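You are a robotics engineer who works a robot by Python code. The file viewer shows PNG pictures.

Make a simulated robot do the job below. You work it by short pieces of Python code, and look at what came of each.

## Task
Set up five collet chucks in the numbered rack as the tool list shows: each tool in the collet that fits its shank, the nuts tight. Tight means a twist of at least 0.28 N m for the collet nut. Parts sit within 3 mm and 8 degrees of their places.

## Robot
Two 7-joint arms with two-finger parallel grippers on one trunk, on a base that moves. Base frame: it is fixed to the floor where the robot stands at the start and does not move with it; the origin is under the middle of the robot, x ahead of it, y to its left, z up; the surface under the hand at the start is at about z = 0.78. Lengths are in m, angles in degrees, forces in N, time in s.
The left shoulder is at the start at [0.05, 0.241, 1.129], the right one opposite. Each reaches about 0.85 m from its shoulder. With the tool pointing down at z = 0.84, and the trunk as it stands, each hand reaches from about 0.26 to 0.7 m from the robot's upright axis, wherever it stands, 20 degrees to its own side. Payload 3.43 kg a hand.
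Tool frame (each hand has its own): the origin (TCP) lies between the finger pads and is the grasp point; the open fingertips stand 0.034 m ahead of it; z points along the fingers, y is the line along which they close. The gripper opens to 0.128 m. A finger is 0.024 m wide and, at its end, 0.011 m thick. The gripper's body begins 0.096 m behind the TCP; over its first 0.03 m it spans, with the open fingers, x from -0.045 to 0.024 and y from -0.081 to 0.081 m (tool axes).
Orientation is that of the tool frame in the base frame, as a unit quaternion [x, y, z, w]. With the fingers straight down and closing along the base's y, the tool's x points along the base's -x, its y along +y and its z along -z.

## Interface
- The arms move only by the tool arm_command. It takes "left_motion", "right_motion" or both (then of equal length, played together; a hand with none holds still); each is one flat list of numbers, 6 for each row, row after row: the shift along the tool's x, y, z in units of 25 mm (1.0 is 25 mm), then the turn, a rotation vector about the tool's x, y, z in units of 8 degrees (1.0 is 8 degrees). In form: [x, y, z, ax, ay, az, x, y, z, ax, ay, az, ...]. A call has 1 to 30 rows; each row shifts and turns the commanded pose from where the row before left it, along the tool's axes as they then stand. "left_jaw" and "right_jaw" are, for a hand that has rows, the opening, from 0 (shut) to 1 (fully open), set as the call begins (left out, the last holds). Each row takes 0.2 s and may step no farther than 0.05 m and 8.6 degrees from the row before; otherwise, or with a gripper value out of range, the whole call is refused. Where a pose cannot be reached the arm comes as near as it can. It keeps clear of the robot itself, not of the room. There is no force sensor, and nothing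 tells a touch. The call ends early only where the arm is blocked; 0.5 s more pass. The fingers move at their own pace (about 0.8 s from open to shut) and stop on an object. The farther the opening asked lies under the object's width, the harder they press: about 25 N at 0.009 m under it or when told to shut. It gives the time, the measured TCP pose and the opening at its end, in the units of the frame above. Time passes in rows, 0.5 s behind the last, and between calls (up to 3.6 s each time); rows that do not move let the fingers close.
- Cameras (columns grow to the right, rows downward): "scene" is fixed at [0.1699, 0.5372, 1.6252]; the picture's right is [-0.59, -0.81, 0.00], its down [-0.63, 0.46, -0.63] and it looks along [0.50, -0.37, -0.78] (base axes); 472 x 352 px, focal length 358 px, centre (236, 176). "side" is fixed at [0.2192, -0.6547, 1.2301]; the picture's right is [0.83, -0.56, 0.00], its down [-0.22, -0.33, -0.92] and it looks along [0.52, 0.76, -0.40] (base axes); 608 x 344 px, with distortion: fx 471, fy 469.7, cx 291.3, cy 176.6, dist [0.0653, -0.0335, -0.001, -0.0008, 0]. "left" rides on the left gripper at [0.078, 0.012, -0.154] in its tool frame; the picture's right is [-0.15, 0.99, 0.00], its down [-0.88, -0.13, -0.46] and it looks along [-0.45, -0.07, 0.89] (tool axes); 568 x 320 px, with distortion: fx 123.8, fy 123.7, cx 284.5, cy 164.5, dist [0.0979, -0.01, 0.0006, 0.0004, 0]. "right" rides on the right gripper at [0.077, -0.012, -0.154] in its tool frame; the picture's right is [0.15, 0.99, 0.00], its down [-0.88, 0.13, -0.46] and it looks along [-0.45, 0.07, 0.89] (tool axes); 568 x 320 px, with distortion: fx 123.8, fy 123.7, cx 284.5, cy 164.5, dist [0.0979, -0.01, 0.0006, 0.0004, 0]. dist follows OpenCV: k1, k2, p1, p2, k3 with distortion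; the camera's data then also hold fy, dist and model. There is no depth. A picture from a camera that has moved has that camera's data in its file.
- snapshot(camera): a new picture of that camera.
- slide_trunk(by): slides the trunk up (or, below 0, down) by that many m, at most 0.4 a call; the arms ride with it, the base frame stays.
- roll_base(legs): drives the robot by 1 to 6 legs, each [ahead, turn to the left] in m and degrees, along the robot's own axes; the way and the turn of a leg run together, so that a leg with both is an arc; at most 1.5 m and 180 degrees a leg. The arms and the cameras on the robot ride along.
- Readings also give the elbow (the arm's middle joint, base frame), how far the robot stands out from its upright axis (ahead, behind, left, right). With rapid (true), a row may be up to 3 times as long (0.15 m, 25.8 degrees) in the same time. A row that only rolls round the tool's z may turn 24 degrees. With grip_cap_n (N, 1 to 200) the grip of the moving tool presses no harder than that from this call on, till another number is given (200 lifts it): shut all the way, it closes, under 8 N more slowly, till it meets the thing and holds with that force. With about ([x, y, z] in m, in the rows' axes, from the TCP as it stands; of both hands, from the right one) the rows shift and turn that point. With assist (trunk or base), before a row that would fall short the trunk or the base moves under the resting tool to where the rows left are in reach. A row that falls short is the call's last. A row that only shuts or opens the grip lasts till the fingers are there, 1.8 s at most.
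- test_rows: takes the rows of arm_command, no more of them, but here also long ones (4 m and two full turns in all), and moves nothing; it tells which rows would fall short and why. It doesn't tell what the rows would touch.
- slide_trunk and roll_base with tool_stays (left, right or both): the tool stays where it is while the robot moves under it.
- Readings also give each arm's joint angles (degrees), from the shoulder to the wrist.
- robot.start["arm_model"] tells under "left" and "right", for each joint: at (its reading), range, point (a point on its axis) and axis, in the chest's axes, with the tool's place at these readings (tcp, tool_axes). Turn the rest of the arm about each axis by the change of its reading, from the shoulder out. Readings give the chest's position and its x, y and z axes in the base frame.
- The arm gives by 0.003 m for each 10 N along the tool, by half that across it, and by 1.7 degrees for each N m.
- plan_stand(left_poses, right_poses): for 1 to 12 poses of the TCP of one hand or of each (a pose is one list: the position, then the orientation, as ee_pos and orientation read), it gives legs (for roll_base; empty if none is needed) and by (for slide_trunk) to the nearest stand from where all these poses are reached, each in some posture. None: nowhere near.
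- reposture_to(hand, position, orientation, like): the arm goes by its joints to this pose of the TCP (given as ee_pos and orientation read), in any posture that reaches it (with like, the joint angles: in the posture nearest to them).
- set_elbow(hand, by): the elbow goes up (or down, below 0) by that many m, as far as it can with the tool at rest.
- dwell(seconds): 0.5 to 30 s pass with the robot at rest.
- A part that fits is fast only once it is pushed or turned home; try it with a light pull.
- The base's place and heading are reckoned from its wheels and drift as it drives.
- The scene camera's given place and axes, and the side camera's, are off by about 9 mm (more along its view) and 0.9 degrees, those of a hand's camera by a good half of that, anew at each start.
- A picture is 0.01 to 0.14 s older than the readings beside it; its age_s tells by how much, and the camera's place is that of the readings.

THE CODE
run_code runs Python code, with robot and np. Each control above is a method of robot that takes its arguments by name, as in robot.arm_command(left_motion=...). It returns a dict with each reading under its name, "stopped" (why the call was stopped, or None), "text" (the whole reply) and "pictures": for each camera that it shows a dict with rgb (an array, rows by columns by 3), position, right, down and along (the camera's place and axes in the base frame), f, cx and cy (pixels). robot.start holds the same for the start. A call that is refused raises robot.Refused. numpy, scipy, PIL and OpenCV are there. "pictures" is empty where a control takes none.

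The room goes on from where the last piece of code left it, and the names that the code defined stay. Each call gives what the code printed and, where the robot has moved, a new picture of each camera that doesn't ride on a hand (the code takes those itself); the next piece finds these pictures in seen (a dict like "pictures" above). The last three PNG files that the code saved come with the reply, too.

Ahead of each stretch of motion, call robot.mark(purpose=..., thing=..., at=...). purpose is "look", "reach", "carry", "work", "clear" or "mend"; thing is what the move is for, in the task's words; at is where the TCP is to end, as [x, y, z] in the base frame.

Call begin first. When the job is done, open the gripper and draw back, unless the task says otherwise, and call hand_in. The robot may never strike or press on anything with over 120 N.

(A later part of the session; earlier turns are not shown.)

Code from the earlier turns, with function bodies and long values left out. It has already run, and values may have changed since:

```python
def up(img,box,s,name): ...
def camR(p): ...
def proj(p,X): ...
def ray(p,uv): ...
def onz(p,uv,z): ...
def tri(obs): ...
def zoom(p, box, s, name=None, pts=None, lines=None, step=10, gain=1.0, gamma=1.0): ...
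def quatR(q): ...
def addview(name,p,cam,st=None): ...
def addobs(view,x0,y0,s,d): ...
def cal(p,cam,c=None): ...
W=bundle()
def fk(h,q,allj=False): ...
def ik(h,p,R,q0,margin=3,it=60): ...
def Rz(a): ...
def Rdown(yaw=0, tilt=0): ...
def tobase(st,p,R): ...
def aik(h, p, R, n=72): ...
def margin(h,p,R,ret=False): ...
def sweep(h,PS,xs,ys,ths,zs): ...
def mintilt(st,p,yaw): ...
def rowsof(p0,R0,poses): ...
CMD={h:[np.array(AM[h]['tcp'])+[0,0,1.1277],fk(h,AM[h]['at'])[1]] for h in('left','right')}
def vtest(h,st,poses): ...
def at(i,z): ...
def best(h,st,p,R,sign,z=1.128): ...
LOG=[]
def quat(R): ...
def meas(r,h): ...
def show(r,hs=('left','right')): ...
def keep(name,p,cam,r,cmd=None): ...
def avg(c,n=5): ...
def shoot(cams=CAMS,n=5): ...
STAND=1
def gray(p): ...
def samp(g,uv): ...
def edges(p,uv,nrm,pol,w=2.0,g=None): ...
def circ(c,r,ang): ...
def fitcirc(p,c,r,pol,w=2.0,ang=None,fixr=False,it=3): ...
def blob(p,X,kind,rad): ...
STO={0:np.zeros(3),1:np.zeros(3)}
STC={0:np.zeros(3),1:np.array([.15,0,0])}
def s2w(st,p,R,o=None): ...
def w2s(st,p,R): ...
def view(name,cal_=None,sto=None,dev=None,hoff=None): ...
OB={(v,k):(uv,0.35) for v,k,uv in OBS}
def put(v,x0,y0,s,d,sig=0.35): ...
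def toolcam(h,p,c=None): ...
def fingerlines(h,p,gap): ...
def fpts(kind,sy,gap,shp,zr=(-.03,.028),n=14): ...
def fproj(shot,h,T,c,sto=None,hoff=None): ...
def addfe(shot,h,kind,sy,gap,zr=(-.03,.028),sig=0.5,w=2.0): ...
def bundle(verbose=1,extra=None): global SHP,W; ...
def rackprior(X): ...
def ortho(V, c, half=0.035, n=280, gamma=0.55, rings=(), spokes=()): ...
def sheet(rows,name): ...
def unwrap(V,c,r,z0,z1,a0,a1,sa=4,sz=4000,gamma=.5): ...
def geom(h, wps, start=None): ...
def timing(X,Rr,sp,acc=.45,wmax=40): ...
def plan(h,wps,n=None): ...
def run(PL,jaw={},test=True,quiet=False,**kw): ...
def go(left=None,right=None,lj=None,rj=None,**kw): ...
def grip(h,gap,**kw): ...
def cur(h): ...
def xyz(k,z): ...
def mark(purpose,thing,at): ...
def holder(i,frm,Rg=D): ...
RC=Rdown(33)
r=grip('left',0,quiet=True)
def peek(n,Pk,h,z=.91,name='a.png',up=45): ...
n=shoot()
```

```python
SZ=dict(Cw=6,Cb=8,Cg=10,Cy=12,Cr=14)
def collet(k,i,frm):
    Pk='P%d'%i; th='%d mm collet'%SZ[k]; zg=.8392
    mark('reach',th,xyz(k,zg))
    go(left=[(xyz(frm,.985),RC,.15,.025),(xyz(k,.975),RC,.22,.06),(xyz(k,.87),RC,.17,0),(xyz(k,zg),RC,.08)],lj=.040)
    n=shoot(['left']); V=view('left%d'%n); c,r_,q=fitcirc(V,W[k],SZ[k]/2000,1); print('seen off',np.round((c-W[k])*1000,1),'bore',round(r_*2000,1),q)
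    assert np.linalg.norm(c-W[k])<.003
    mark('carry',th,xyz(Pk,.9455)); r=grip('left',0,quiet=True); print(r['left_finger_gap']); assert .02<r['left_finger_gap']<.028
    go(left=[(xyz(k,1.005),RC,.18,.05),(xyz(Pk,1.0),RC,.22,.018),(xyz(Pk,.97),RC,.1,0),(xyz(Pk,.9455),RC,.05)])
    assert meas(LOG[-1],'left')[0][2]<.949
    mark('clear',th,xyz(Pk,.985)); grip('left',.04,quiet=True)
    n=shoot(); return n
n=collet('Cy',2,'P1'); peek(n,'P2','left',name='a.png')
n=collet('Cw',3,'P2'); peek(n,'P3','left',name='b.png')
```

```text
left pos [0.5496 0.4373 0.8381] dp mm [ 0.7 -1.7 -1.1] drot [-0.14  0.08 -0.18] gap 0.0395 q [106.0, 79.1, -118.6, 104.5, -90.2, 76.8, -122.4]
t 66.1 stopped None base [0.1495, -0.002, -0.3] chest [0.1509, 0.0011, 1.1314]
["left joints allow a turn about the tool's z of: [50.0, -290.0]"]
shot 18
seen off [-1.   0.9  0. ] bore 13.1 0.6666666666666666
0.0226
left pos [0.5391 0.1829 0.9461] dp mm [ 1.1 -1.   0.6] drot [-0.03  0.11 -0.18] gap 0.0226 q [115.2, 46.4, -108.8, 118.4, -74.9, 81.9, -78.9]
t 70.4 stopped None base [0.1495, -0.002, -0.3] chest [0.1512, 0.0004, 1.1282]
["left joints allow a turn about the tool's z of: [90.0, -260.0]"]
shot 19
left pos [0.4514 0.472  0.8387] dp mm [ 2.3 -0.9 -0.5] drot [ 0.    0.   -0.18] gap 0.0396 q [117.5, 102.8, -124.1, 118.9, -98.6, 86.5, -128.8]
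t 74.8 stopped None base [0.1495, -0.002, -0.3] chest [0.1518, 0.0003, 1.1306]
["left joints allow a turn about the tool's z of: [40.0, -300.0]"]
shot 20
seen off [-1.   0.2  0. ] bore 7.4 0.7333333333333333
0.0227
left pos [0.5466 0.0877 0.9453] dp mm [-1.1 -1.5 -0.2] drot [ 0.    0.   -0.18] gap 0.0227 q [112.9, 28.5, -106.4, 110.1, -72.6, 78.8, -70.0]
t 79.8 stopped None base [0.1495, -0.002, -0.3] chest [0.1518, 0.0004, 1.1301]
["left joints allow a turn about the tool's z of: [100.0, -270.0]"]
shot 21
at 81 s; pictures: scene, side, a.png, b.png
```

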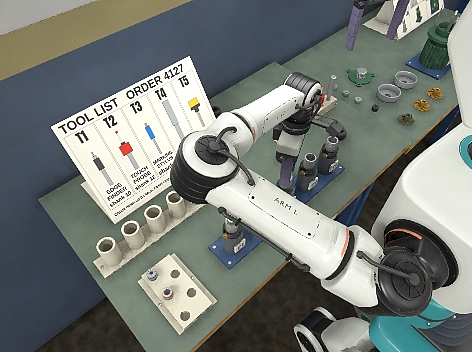

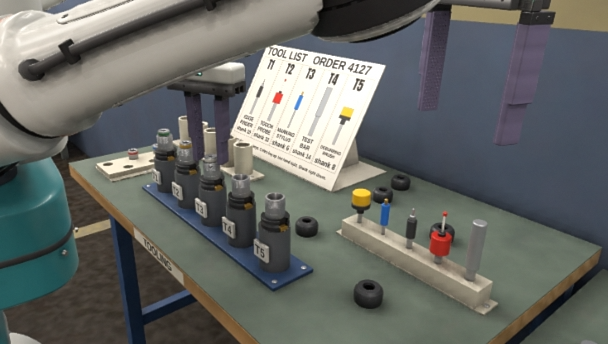

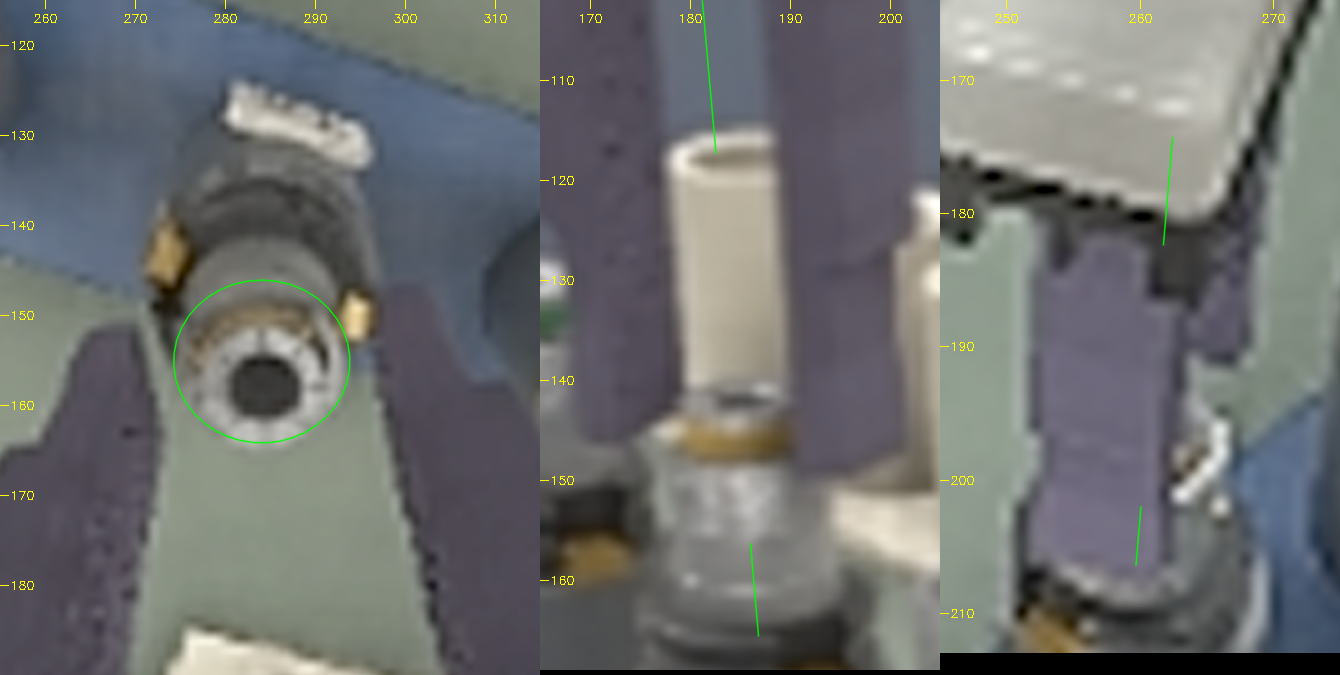

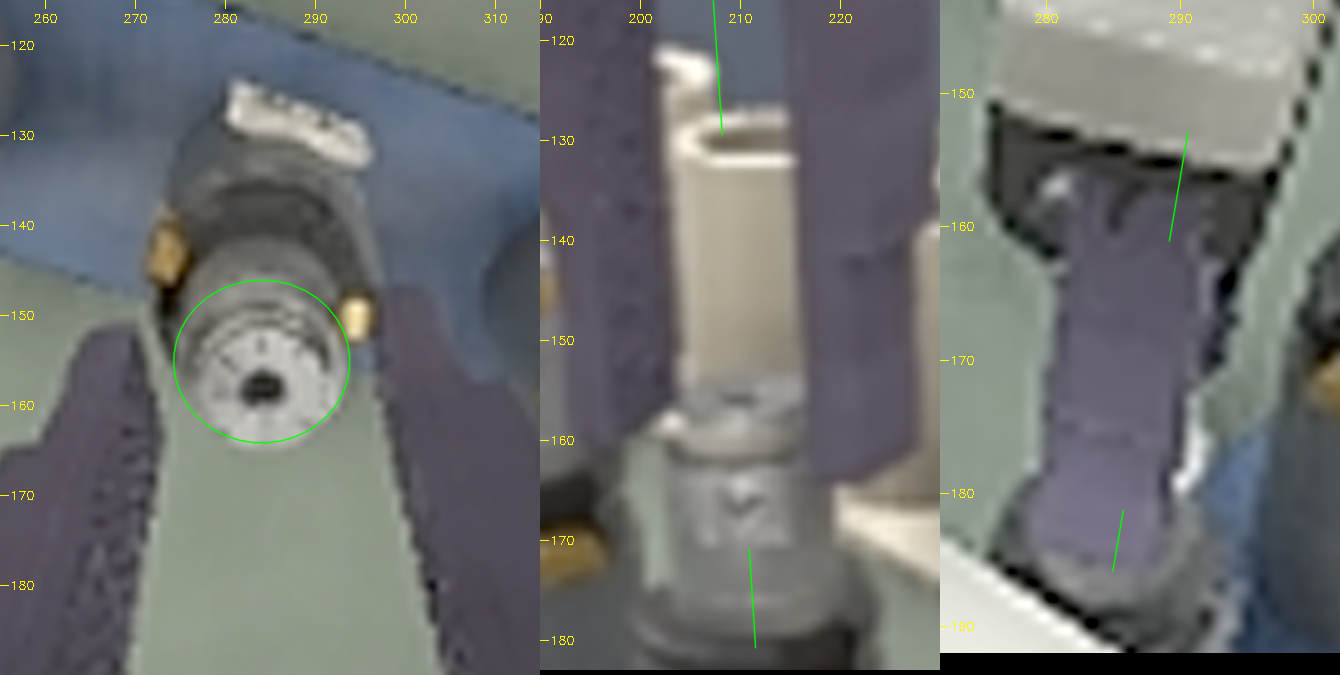

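```python
seq=[(xyz('P3',.985),RC),(xyz('Cr',.975),RC),(xyz('Cr',.84),RC),(xyz('Cr',1.0),RC),(xyz('P4',1.0),RC),(xyz('P4',.945),RC),(xyz('P4',.985),RC),(xyz('Cb',.975),RC),(xyz('Cb',.84),RC),(xyz('Cb',1.0),RC),(xyz('P5',1.0),RC),(xyz('P5',.945),RC)]
t=robot.test_rows(left_motion=rowsof(*CMD['left'],[w2s(STAND,*s) for s in seq]))['text']; print(t); assert 'every' in t
n=collet('Cr',4,'P3'); peek(n,'P4','left',name='a.png')
n=collet('Cb',5,'P4'); peek(n,'P5','left',name='b.png')
```

```text
every row is in reach
left pos [0.5141 0.4796 0.8389] dp mm [ 1.4  0.2 -0.3] drot [ 0.    0.   -0.18] gap 0.0395 q [104.6, 88.9, -114.9, 106.4, -92.7, 80.1, -129.2]
t 84.4 stopped None base [0.1495, -0.002, -0.3] chest [0.1518, 0.0003, 1.1301]
["left joints allow a turn about the tool's z of: [40.0, -300.0]"]
shot 22
seen off [-1.9 -0.6  0. ] bore 17.1 0.5166666666666667
0.0224
left pos [ 0.5569 -0.0061  0.9457] dp mm [-0.4 -0.5  0.2] drot [ 0.14 -0.08 -0.18] gap 0.0224 q [107.8, 11.9, -100.3, 96.4, -73.3, 81.9, -65.3]
t 89.7 stopped None base [0.1495, -0.002, -0.3] chest [0.1509, 0.0011, 1.1279]
["left joints allow a turn about the tool's z of: [110.0, -270.0]"]
shot 23
left pos [0.5778 0.4848 0.8389] dp mm [ 1.5 -1.2 -0.3] drot [ 0.14 -0.08 -0.18] gap 0.0405 q [99.6, 77.2, -111.6, 92.3, -88.4, 77.7, -132.5]
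t 94.9 stopped None base [0.1495, -0.002, -0.3] chest [0.1504, 0.0011, 1.1313]
["left joints allow a turn about the tool's z of: [40.0, -300.0]"]
shot 24
seen off [0.  0.5 0. ] bore 8.5 0.8
0.0226
left pos [ 0.5671 -0.1014  0.9473] dp mm [ 0.2 -1.1  1.8] drot [ 0.14 -0.08 -0.18] gap 0.0226 q [106.2, -5.9, -99.8, 76.6, -71.7, 83.0, -67.0]
t 100.7 stopped None base [0.1495, -0.002, -0.3] chest [0.1505, 0.001, 1.1319]
["left joints allow a turn about the tool's z of: [100.0, -210.0]"]
shot 25
at 101 s; pictures: scene, side, a.png, b.png
```

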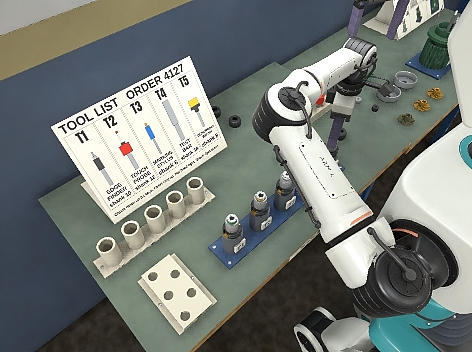

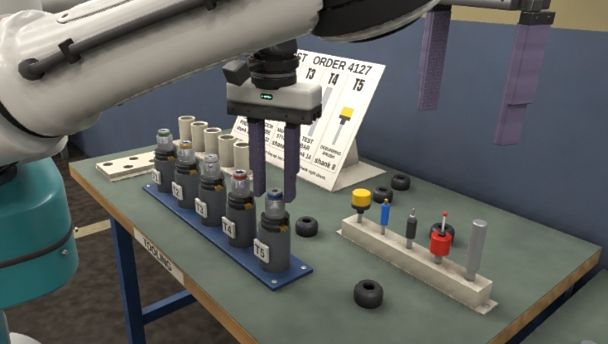

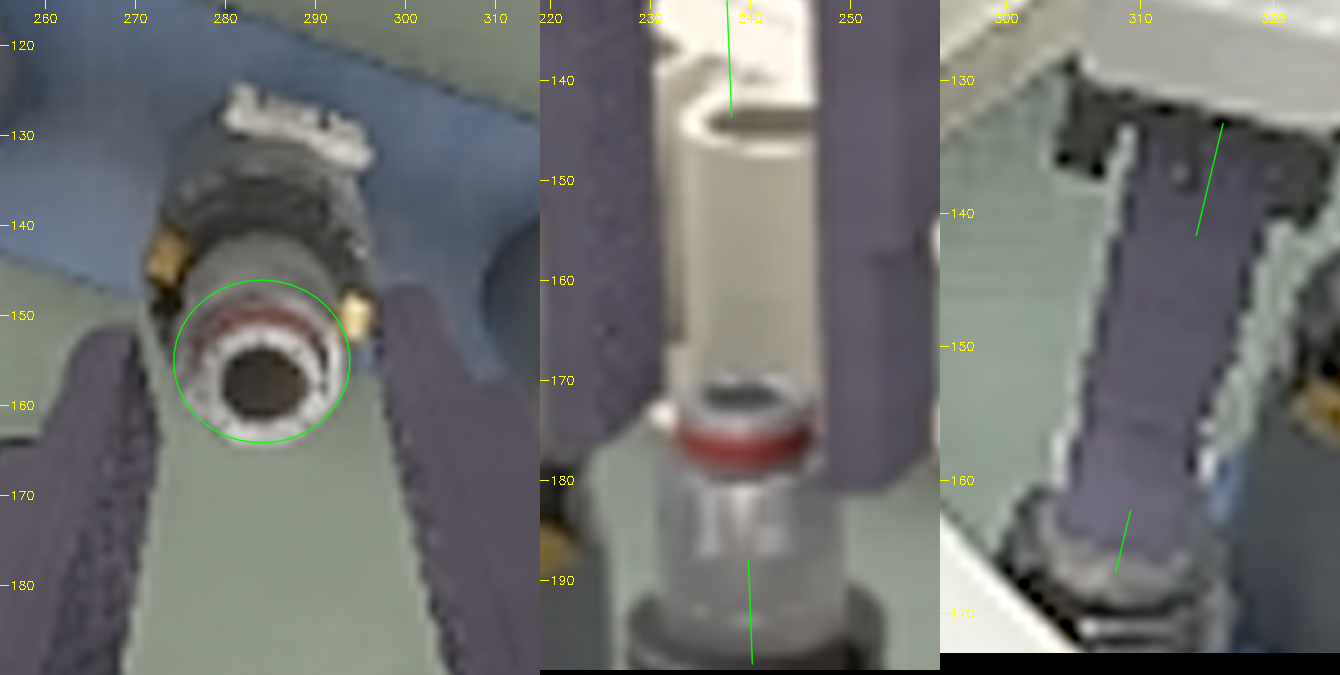

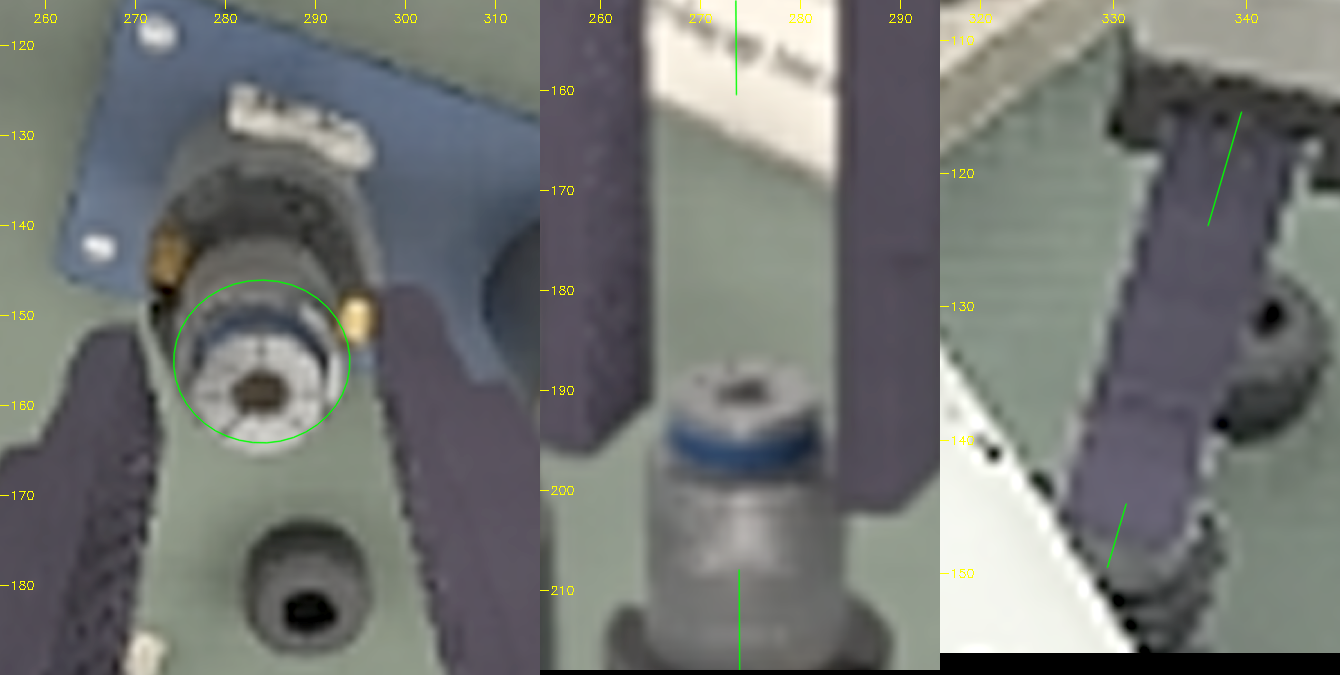

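```python
for i,nn,d in((1,17,10),(2,19,12),(3,21,6),(4,23,14),(5,25,8)):
    Pk='P%d'%i; V=view('left%d'%nn); c,r_,q=fitcirc(V,xyz(Pk,.9195),d/2000,1); c2,r2,q2=fitcirc(V,xyz(Pk,.9195),.012,-1,w=1.5)
    S=view('side%d'%nn); c3,r3,q3=fitcirc(S,xyz(Pk,.9195),d/2000,1,w=1.5)
    X,e=tri([(V,proj(V,c)),(S,proj(S,c3))])
    print(i,np.round((c-W[Pk])[:2]*1000,1),round(r_*2000,1),round(q,2),np.round((c2-W[Pk])[:2]*1000,1),round(r2*2000,1),round(q2,2),'tri',np.round((X-xyz(Pk,.9195))*1000,1),e)
S=view('side25'); ims=[]
for i in(3,4,5):
    u=proj(S,xyz('P%d'%i,.91)); ims.append(zoom(S,(u[0]-14,u[1]-14,u[0]+14,u[1]+14),17,gamma=.8,step=0,lines=[proj(S,circ(xyz('P%d'%i,.9195),.012,np.linspace(0,6.3,40)))]))
ims2=[ortho(view('left%d'%nn),xyz('P%d'%i,.9195),.025,476,.8,rings=[.012]) for i,nn in((3,21),(4,23),(5,25))]
sheet([ims,ims2],'a.png')
```

```text
1 [-0.3  0. ] 10.6 0.9 [-0.4 -1. ] 21.9 0.62 tri [-0.2 -0.1  0.5] [array([-0.1,  0.1]), array([-0.1,  0.1])]
2 [0.2 0.6] 13.0 0.98 [0.6 0.7] 22.4 0.68 tri [ 0.7  0.6 -0.3] [array([-0.2,  0.2]), array([-0.2,  0.1])]
3 [0.8 0.5] 7.8 0.83 [0.9 1.1] 22.3 0.65 tri [ 1.1  0.6 -0.5] [array([-0.,  0.]), array([-0.,  0.])]
4 [-0.2  0.2] 15.0 0.83 [0.4 0.3] 22.8 0.58 tri [-0.1  0.1  0.2] [array([-0.1,  0.1]), array([-0.1,  0. ])]
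5 [1.7 0.6] 10.1 0.87 [2.  0.3] 22.6 0.72 tri [1.3 0.7 0.3] [array([ 0.1, -0.1]), array([ 0.2, -0.1])]
at 101 s; pictures: a.png
```

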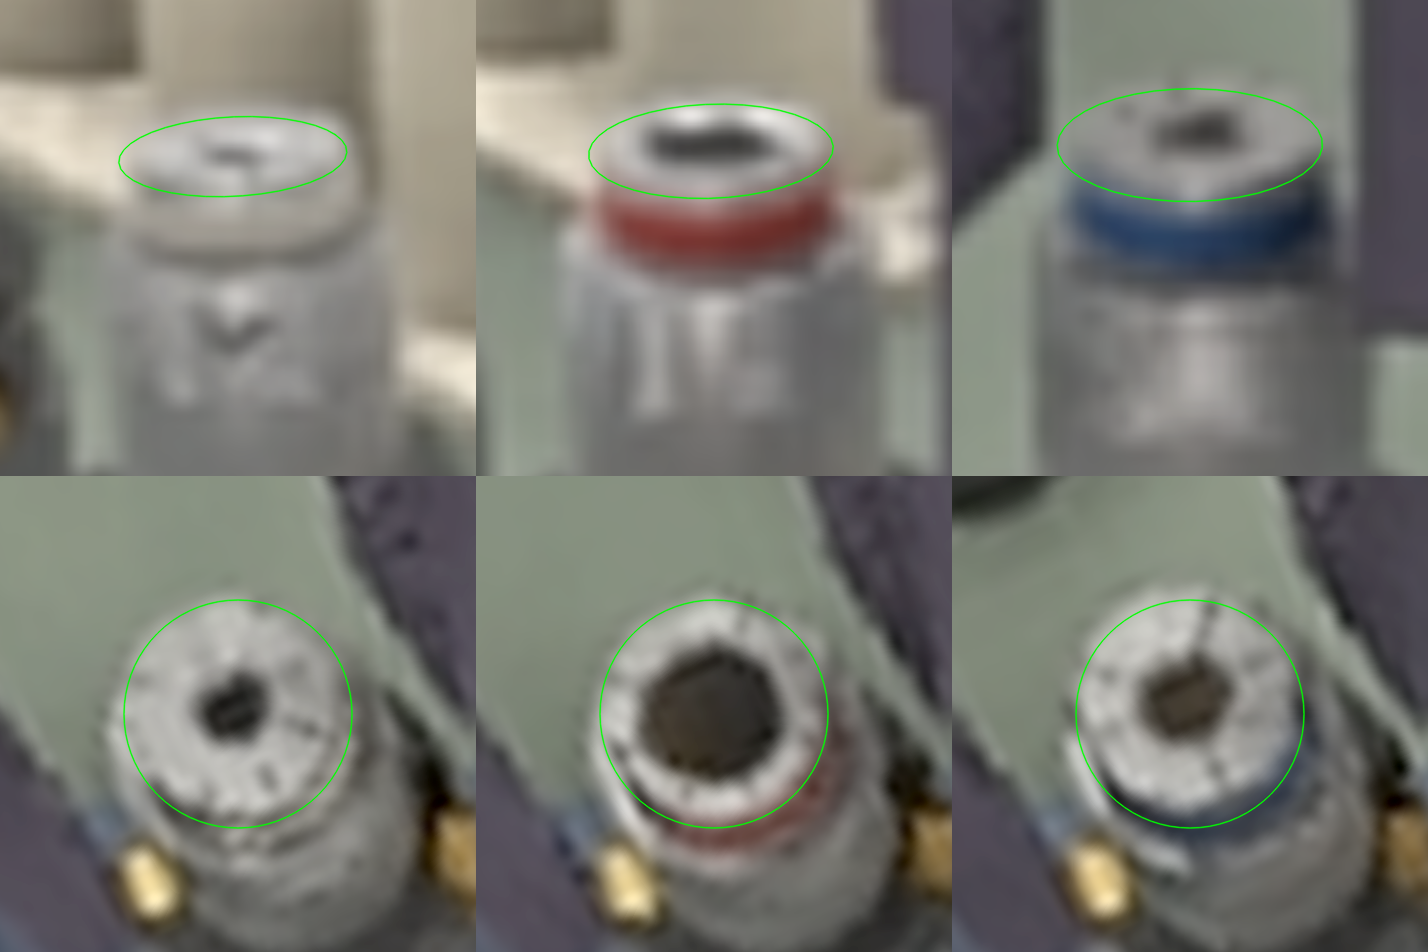

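```python
mark('clear','8 mm collet',[0.48,0.45,1.0])
go(left=[(xyz('P5',1.0),RC,.15,.03),([0.48,0.45,1.0],Rdown(20),.22)])
n=shoot(['scene','side','right'])
mark('reach','collet nut',[0.77,-0.075,1.10])
r=robot.roll_base(legs=[[0.0,25.0]])
STAND=2; STC[2]=np.array([.15,0,0]); STO[2]=STO[1].copy()
for h in CMD: CMD[h]=[Rz(25)@(CMD[h][0]-STC[2])+STC[2],Rz(25)@CMD[h][1]]
show(r); n=shoot()
V=view('right%d'%n); zoom(V,(170,20,450,200),5,'a.png',pts=[proj(V,W[k]) for k in['NA','NB','NC','ND','NE','sNR','sFR','brush','bar','probe','stylus','edge','sign','htNR']]+[proj(V,xyz('P%d'%i,.9195)) for i in range(1,6)],gamma=.8)
V=view('left%d'%n); zoom(V,(100,60,380,240),5,'b.png',pts=[proj(V,W[k]) for k in['sNL','sFL','cs','htNL']]+[proj(V,xyz('P%d'%i,.9195)) for i in range(1,4)],gamma=.8)
```

```text
left pos [0.4815 0.4488 0.9997] dp mm [ 1.2 -1.5 -0.3] drot [-0.45 -0.08 -0.03] gap 0.04 q [115.8, 90.9, -95.0, 114.1, -81.2, 108.8, -135.1]
t 105.0 stopped None base [0.1495, -0.002, -0.3] chest [0.1508, 0.0009, 1.1282]
["left joints allow a turn about the tool's z of: [30.0, -300.0]"]
shot 26
left pos [0.2628 0.5453 0.9973] dp mm [ 3.8 -2.4 -2.7] drot [-0.21 -0.09 -0.25] gap 0.04 q [115.6, 90.8, -95.0, 114.3, -81.3, 108.7, -134.9]
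right pos [ 0.7699 -0.0768  1.101 ] dp mm [-1.3 -3.   1. ] drot [ 0.1   0.12 -0.01] gap 0.1283 q [117.8, 42.0, -98.0, 66.5, -75.0, 107.9, -139.8]
t 107.0 stopped None base [0.1455, -0.0017, 24.6] chest [0.1493, 0.0003, 1.1293]
shot 27
at 107 s; pictures: scene, side, a.png, b.png
```

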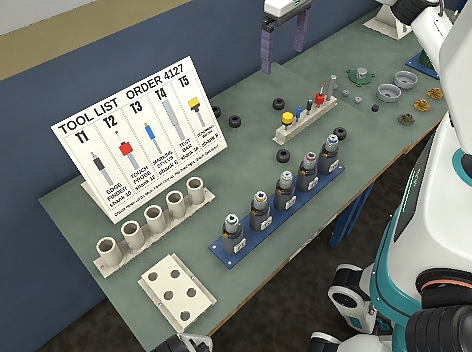

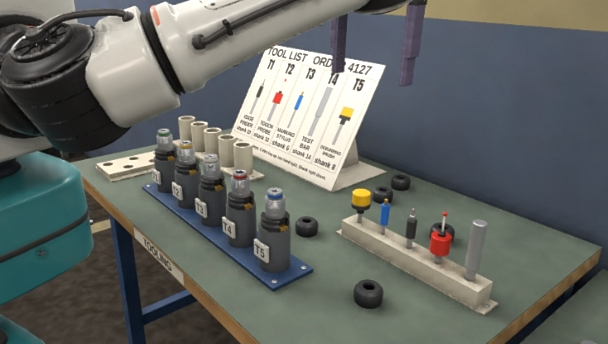

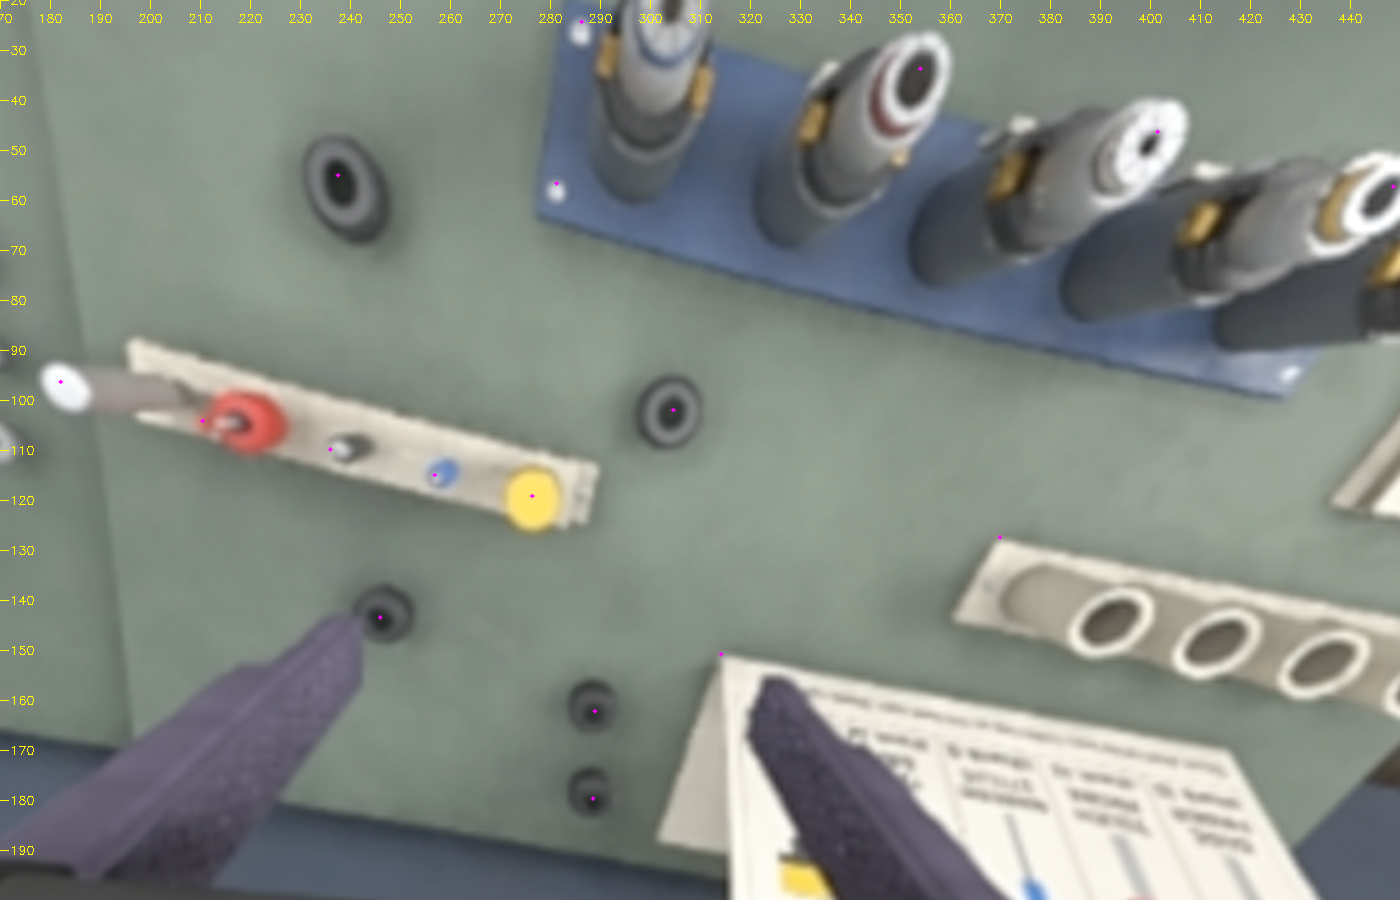

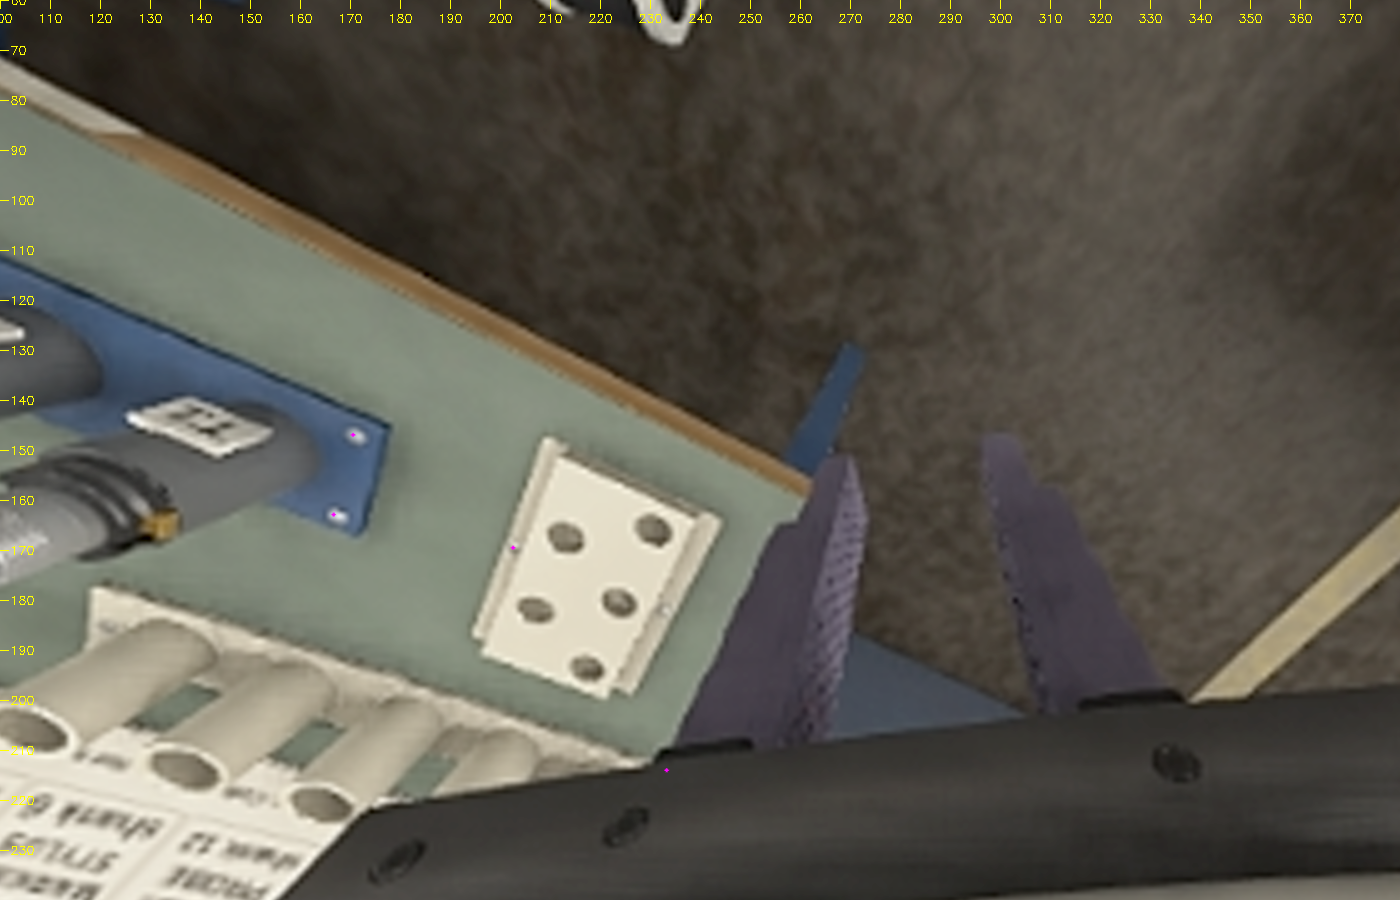

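```python
BORE={1:10,2:12,3:6,4:14,5:8}
put('right27',170,20,5,dict(sNR=(581,33),sFR=(556,191),sFL=(1290,375),brush=(533,500),bar=(65,387),sign=(722,654),htNR=(1001,540),NE=(341,183),ND=(672,414),NC=(380,618),NB=(594,713),NA=(592,799)))
put('left27',100,60,5,dict(sNL=(357,436),sFL=(338,516),cs=(515,549)))
bundle(0,rackprior)
for i in range(1,6): W['B%d'%i]=xyz('P%d'%i,.9195)
def addbores(v,ids,qmin=.7,tol=.003):
    V=view(v); s=v+': '
    for i in ids:
        k='B%d'%i; u=proj(V,W[k])
        if not(8<u[0]<V['rgb'].shape[1]-8 and 8<u[1]<V['rgb'].shape[0]-8): continue
        c,r_,q=fitcirc(V,W[k],BORE[i]/2000+.0003,1)
        ok=q>qmin and np.linalg.norm(c-W[k])<tol and abs(r_-BORE[i]/2000-.0003)<.001
        s+='%s %s d%.1f q%.2f %s| '%(k,np.round((c-W[k])[:2]*1000,1),r_*2000,q,'' if ok else 'X')
        if ok: OB[(v,k)]=(proj(V,c),.25)
    print(s)
def addscrews(v,tol=1.2):
    V=view(v); s=v+': '
    for k in ['sNL','sNR','sFL','sFR']:
        u=blob(V,W[k],'w',.005)
        if u is not None and np.linalg.norm(u-proj(V,W[k]))<tol and V['rgb'][int(round(u[1])),int(round(u[0]))].min()>150: OB[(v,k)]=(u,.25); s+=k+' '
    print(s)
for v,ids in dict(left17=[1],left19=[1,2],left21=[2,3],left23=[3,4],left25=[4,5],right26=[1,2,3,4,5],right27=[2,3,4,5],scene27=[1,2,3,4,5],side27=[1,2,3,4,5]).items(): addbores(v,ids,.6); addscrews(v)
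bundle(1,rackprior)
for i in range(1,6): print(i,W['P%d'%i],np.round((W['B%d'%i]-W['P%d'%i])*1000,1))
from scipy.spatial import ConvexHull
ANG=np.linspace(0,2*np.pi,72,endpoint=False)
def revpts(c,prof,ax=(0,0)):
    return np.vstack([circ(np.array(c)+[ax[0]*z,ax[1]*z,z],r,ANG) for r,z in prof])
def fitrev(Vs,x0,fn,pol=0,w=2.0,sig0=None,mask=None,it=4,gfn=None):
    # fn(x)-> (N,3) points whose hull is the outline
    x=np.array(x0,float); x00=x.copy()
    for k in range(it):
        Js=[];Es=[];Ms=[];Ls=[]
        for V in Vs:
            uv=proj(V,fn(x)); hv=ConvexHull(uv).vertices; a=hv;b=np.roll(hv,-1); L=np.linalg.norm(uv[b]-uv[a],axis=1); cs=np.r_[0,np.cumsum(L)]
            s=np.arange(0,cs[-1],.7); j=np.searchsorted(cs,s,'right')-1; f=((s-cs[j])/L[j])[:,None]
            P_=lambda u:u[a[j]]*(1-f)+u[b[j]]*f
            tg=(uv[b]-uv[a])[j]/L[j][:,None]; nn=np.c_[tg[:,1],-tg[:,0]]; u0=P_(uv); nn*=np.sign(((u0-u0.mean(0))*nn).sum(1))[:,None]
            e,m=edges(V,u0,nn,pol,w if k<2 else 1.2,None if gfn is None else gfn(V))
            m=np.clip(m/(np.percentile(m,60)+1e-6),0,1)
            if mask: m=m*mask(V,u0,nn,P_(fn(x)))
            Js.append(np.stack([((P_(proj(V,fn(x+1e-5*d)))-u0)*nn).sum(1)/1e-5 for d in np.eye(len(x))],1));Es.append(e);Ms.append(m);Ls.append(np.vstack([u0,u0[:1]]))
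        J=np.vstack(Js);e=np.concatenate(Es);w0=np.concatenate(Ms);ww=w0.copy(); S=np.diag(0.5/(np.array(sig0) if sig0 is not None else np.full(len(x),.01)))
        for j in range(12):
            d=np.linalg.lstsq(np.vstack([J*ww[:,None],S]),np.r_[e*ww,S@(x00-x)],rcond=None)[0]; res=e-J@d; ww=w0/np.sqrt(1+(res/max(.2,1.2-.15*j))**4)
        x+=d
    return x,float((np.abs(res)<.35)[w0>.2].mean()),Ls
ZT=.782
nutf=lambda x:revpts([x[0],x[1],x[2]],[(x[3]-.002,0),(x[3],.003),(x[3],x[4]-x[5]),(x[3]-x[6],x[4])])
ims=[]
for k,vs in dict(ND=['side27','scene27','right27','right26','left4','left25'],NE=['side27','scene27','right27','right26'],NC=['scene27','right26','right2'],NB=['side27','scene27','right27','right26','right2'],NA=['side27','right27','right26','right2']).items():
    Vs=[view(v) for v in vs]; x,q,Ls=fitrev(Vs,[W[k][0],W[k][1],ZT,.021,.025,.006,.005],nutf,1,sig0=[.01,.01,.003,.003,.003,.003,.003]); print(k,x,q,W[k])
    if k in('ND','NE'): ims.append([zoom(V,(L[:,0].mean()-19,L[:,1].mean()-19,L[:,0].mean()+19,L[:,1].mean()+19),6,lines=[L],step=0,gamma=.5) for V,L in zip(Vs,Ls)])
sheet(ims,'a.png')
```

```text
left17: B1 [-0.1 -0.1] d10.6 q0.90 | 
left17: sNL sNR 
left19: B1 [0.5 1. ] d11.2 q0.85 | B2 [0.3 0.6] d13.0 q0.98 | 
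left19: sNL sNR 
left21: B2 [0.1 0.7] d12.9 q0.80 | B3 [1.  0.6] d7.8 q0.83 | 
left21: sNL sNR 
left23: B3 [0.9 0.3] d6.5 q1.00 | B4 [-0.   0.3] d15.1 q0.83 | 
left23: sNL sNR sFL sFR 
left25: B4 [0.7 1.6] d14.9 q0.82 | B5 [1.9 0.9] d10.1 q0.87 | 
left25: sNL sNR sFR 
right26: B3 [ 2.7 -2. ] d5.9 q0.75 X| B4 [ 1.5 -2.3] d13.8 q0.85 | B5 [ 1.6 -1.8] d8.0 q0.93 | 
right26: sNR sFR 
right27: B2 [ 1.  -1.3] d11.5 q0.75 | B3 [ 0.9 -0.8] d6.2 q0.92 | B4 [ 0.2 -0.6] d14.4 q0.90 | B5 [ 0.8 -0.4] d8.3 q1.00 | 
right27: sNR sFL sFR 
scene27: B1 [1.6 0.1] d10.6 q0.88 | B2 [0.6 0.3] d11.6 q0.75 | B3 [0.6 0.9] d4.7 q0.87 | B4 [0.6 0.1] d14.3 q0.87 | B5 [ 0.7 -0.3] d6.2 q0.85 X| 
scene27: sNL sNR sFL 
side27: B1 [1.1 1.7] d9.0 q0.88 | B2 [1.  0.2] d10.0 q0.92 X| B3 [0.3 0.2] d6.2 q0.88 | B4 [0.7 2. ] d12.1 q0.80 X| B5 [1.2 1.2] d7.7 q0.93 | 
side27: sNL sNR sFR 
scene [ 1.8 -2.4 -1.7] [-0.14  0.43  0.88] +- [1.9 1.8 1.1] [0.1  0.11 0.07]
side [ 5.1  2.  -2.7] [ 0.   -0.37 -0.72] +- [1.1 1.  1.2] [0.06 0.07 0.06]
left [-0.6 -1.1  1.4] [0.06 0.25 0.07] +- [0.3 0.4 0.8] [0.08 0.07 0.06]
right [ 2.9 -1.3 -3.2] [0.05 0.34 0.09] +- [0.4 0.5 0.7] [0.1  0.09 0.08]
stand 1 [-0.7894  0.0347] -0.05354054571504719
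stand 2 [-2.1624 -0.7324] -0.09097906778380854
hoff [-0.4  0.1 -0.2] [-0.   -0.01  0.01] [ 0.4 -0.   0.2] [ 0.01 -0.01  0.  ] shape [-0.1858  0.8068  0.0127] fing [ 0.1   0.02  0.16  0.15 -0.23  0.08  0.04 -0.12  0.05 -0.26  0.05 -0.04 -0.12  0.06  0.15 -0.25  0.01 -0.05 -0.1  -0.45  0.03  0.12 -0.09 -0.06 -0.04 -0.39
  0.09  0.14 -0.01 -0.   -0.07 -0.06  0.05]
left21 4 rms 0.12 [ 0.  -0.1 -0. ] [ 0.01  0.01 -0.01] []
left23 6 rms 0.13 [-0.1  0.   0.2] [ 0.03  0.01 -0.01] []
left25 5 rms 0.16 [-0.2 -0.2 -0.5] [-0.05 -0.01 -0.01] []
right26 4 rms 0.12 [-0.2  0.3  0.3] [0.07 0.03 0.03] []
left27 3 rms 0.11 [ 0.1 -0.1  0.1] [-0.03 -0.03 -0.01] []
right27 16 rms 0.18 [-0.1  0.1  0.3] [0.03 0.05 0.  ] []
scene27 7 rms 0.13 []
side27 6 rms 0.16 []
1 [0.5273 0.2783 0.8604] [ 0.4  0.2 60. ]
2 [0.5369 0.1835 0.8604] [ 0.5  0.5 58.9]
3 [0.5465 0.0887 0.8604] [ 0.8  0.4 59.3]
4 [ 0.5561 -0.0062  0.8604] [ 0.2  0.3 59.3]
5 [ 0.5656 -0.101   0.8604] [ 0.9  0.1 59.9]
ND [ 0.6788 -0.033   0.7781  0.0213  0.026   0.0064  0.0051] 0.8891454965357968 [ 0.6788 -0.0327  0.804 ]
NE [ 0.6386 -0.2473  0.7788  0.0214  0.025   0.0065  0.0041] 0.899135446685879 [ 0.6384 -0.2465  0.8039]
NC [ 0.8746 -0.1879  0.7776  0.0214  0.0254  0.0065  0.0047] 0.9629629629629629 [ 0.8728 -0.1866  0.8041]
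NB [ 0.8975 -0.0091  0.7773  0.0209  0.0237  0.0036  0.0068] 0.7922535211267606 [ 0.896  -0.0087  0.8042]
NA [0.9778 0.0179 0.778  0.0213 0.0253 0.0048 0.005 ] 0.6894977168949772 [0.9762 0.0177 0.8042]
at 107 s; pictures: a.png
```

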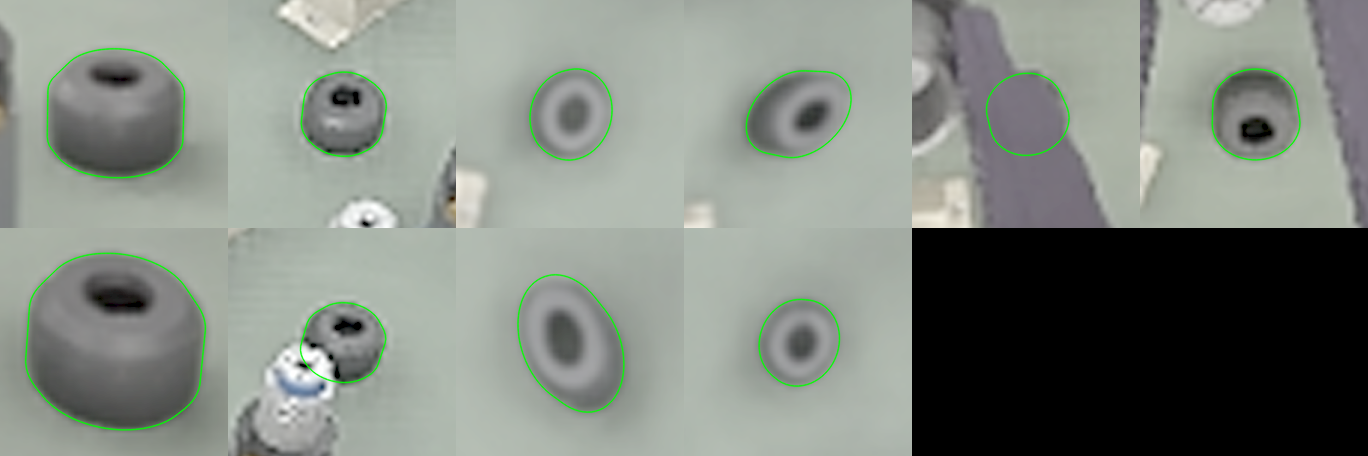

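```python
NUT=dict(ND=[.6788,-.0329],NE=[.6386,-.2471],NC=[.8740,-.1874],NB=[.8970,-.0090],NA=[.9772,.0178])
NUT={k:np.array(v) for k,v in NUT.items()}
def tst(h,seq): return robot.test_rows(**{h+'_motion':rowsof(*CMD[h],[w2s(STAND,*s) for s in seq])})['text']
for i in range(1,6):
    Pk='P%d'%i
    seq=[(xyz(Pk,1.0),Rdown(10)),(xyz(Pk,.94),Rdown(10))]
    print(i,'ccw',tst('right',seq+[(xyz(Pk,.94),Rdown(10+10*k)) for k in range(1,11)])[:200])
    print(i,'cw',tst('right',seq+[(xyz(Pk,.94),Rdown(10-10*k)) for k in range(1,29)])[:260])
for k in('NC','NB'):
    for t in(0,5,10,15): print(k,t,tst('right',[(xyz(NUT[k],.9),Rdown(20,t)),(xyz(NUT[k],.817),Rdown(20,t))])[:130])
for y in(25,35,45):
    for t in(25,30,35,40): print('NA',y,t,tst('right',[(xyz(NUT['NA']-.03*np.array([np.cos(np.radians(y)),np.sin(np.radians(y))]),.87),Rdown(y,t)),(xyz(NUT['NA'],.817),Rdown(y,t))])[:130])
```

```text
1 ccw right hand would fall short: row 11, 12 (row 11: joint 7 at its end (1 is at the shoulder); short by 0.0 m and 9.0 degrees; another posture of the arm reaches the last pose; with assist the robot look
1 cw every row is in reach
2 ccw right hand would fall short: row 11, 12 (row 11: joint 7 at its end (1 is at the shoulder); short by 0.002 m and 3.0 degrees; another posture of the arm reaches the last pose; with assist the robot lo
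2 cw every row is in reach
3 ccw right hand would fall short: row 12 (row 12: joint 7 at its end (1 is at the shoulder); short by 0.0 m and 12.0 degrees; another posture of the arm reaches the last pose; with assist the robot looks f
3 cw every row is in reach
4 ccw right hand would fall short: row 11, 12 (row 11: joint 7 at its end (1 is at the shoulder); short by 0.001 m and 7.0 degrees; another posture of the arm reaches the last pose; with assist the robot lo
4 cw every row is in reach
5 ccw right hand would fall short: row 10, 11, 12 (row 10: joint 7 at its end (1 is at the shoulder); short by 0.0 m and 9.0 degrees; another posture of the arm reaches the last pose; with assist the robot 
5 cw every row is in reach
NC 0 right hand would fall short: row 1, 2 (row 1: joint 7 at its end (1 is at the shoulder); short by 0.016 m and 1.0 degrees; another
NC 5 every row is in reach
NC 10 every row is in reach
NC 15 every row is in reach
NB 0 right hand would fall short: row 1, 2 (row 1: joint 7 at its end (1 is at the shoulder); short by 0.036 m and 1.0 degrees; no clea
NB 5 right hand would fall short: row 2 (row 2: joint 7 at its end (1 is at the shoulder); short by 0.021 m and 0.0 degrees; the last p
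NB 10 every row is in reach
NB 15 every row is in reach
NA 25 25 right hand would fall short: row 2 (row 2: joint 7 at its end (1 is at the shoulder); short by 0.038 m and 0.0 degrees; no clear p
NA 25 30 right hand would fall short: row 2 (row 2: joint 7 at its end (1 is at the shoulder); short by 0.009 m and 0.0 degrees; another po
NA 25 35 every row is in reach
NA 25 40 every row is in reach
NA 35 25 right hand would fall short: row 1, 2 (row 1: joint 7 at its end (1 is at the shoulder); short by 0.044 m and 5.0 degrees; no clea
NA 35 30 right hand would fall short: row 1, 2 (row 1: joint 7 at its end (1 is at the shoulder); short by 0.023 m and 3.0 degrees; the las
NA 35 35 right hand would fall short: row 1, 2 (row 1: joint 7 at its end (1 is at the shoulder); short by 0.003 m and 0.0 degrees; another
NA 35 40 right hand would fall short: row 2 (row 2: joint 7 at its end (1 is at the shoulder); short by 0.035 m and 0.0 degrees; another po
NA 45 25 right hand would fall short: row 1, 2 (row 1: joint 7 at its end (1 is at the shoulder); short by 0.1 m and 14.0 degrees; no clear
NA 45 30 right hand would fall short: row 1, 2 (row 1: joint 7 at its end (1 is at the shoulder); short by 0.087 m and 14.0 degrees; the la
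NA 45 35 right hand would fall short: row 1, 2 (row 1: joint 7 at its end (1 is at the shoulder); short by 0.077 m and 12.0 degrees; anothe
NA 45 40 right hand would fall short: row 1, 2 (row 1: joint 7 at its end (1 is at the shoulder); short by 0.066 m and 12.0 degrees; anothe
at 107 s; pictures: scene, side
```

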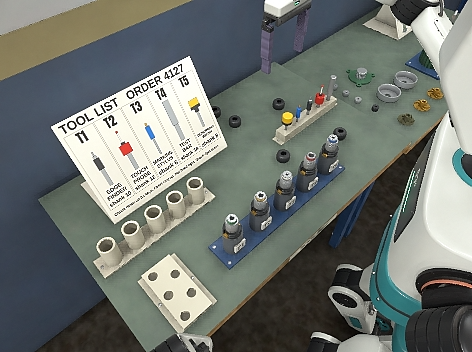

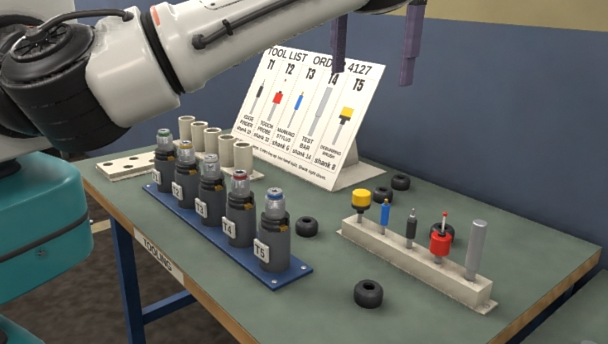

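```python
RN=Rdown(35)
print(tst('right',[(xyz(NUT['ND'],.9),RN),(xyz(NUT['ND'],.817),RN),(xyz(NUT['ND'],1.0),RN),(xyz('P1',1.0),Rdown(75)),(xyz('P1',.94),Rdown(75))]))
mark('reach','collet nut',xyz(NUT['ND'],.817))
go(right=[(xyz(NUT['ND'],.93),RN,.22,.05),(xyz(NUT['ND'],.85),RN,.12)],rj=.062)
n=shoot(['right','side','scene'])
nut0=lambda x:revpts([x[0],x[1],.7785],[(.0193,0),(.0213,.003),(.0213,.019),(.0165,.0255)])
V=view('right%d'%n); x,q,Ls=fitrev([V],NUT['ND'],nut0,1); print(x,q,(x-NUT['ND'])*1000)
zoom(V,(180,20,400,210),5.5,'a.png',lines=Ls+fingerlines('right',V,.062),gamma=.7,pts=[proj(V,W[k]) for k in W if k[0] in 'sB'])
```

```text
every row is in reach
right pos [ 0.6791 -0.0316  0.8514] dp mm [-1.9 -0.3  1.4] drot [ 0.07  0.14 -0.29] gap 0.0617 q [95.1, 49.8, -104.2, 100.7, -88.5, 79.3, -139.7]
t 109.3 stopped None base [0.1455, -0.0018, 24.6] chest [0.1494, 0.0001, 1.1289]
["right joints allow a turn about the tool's z of: [310.0, -30.0]"]
shot 28
[ 0.68   -0.0347] 0.8454545454545455 [ 1.224 -1.811]
at 109 s; pictures: scene, side, a.png
```

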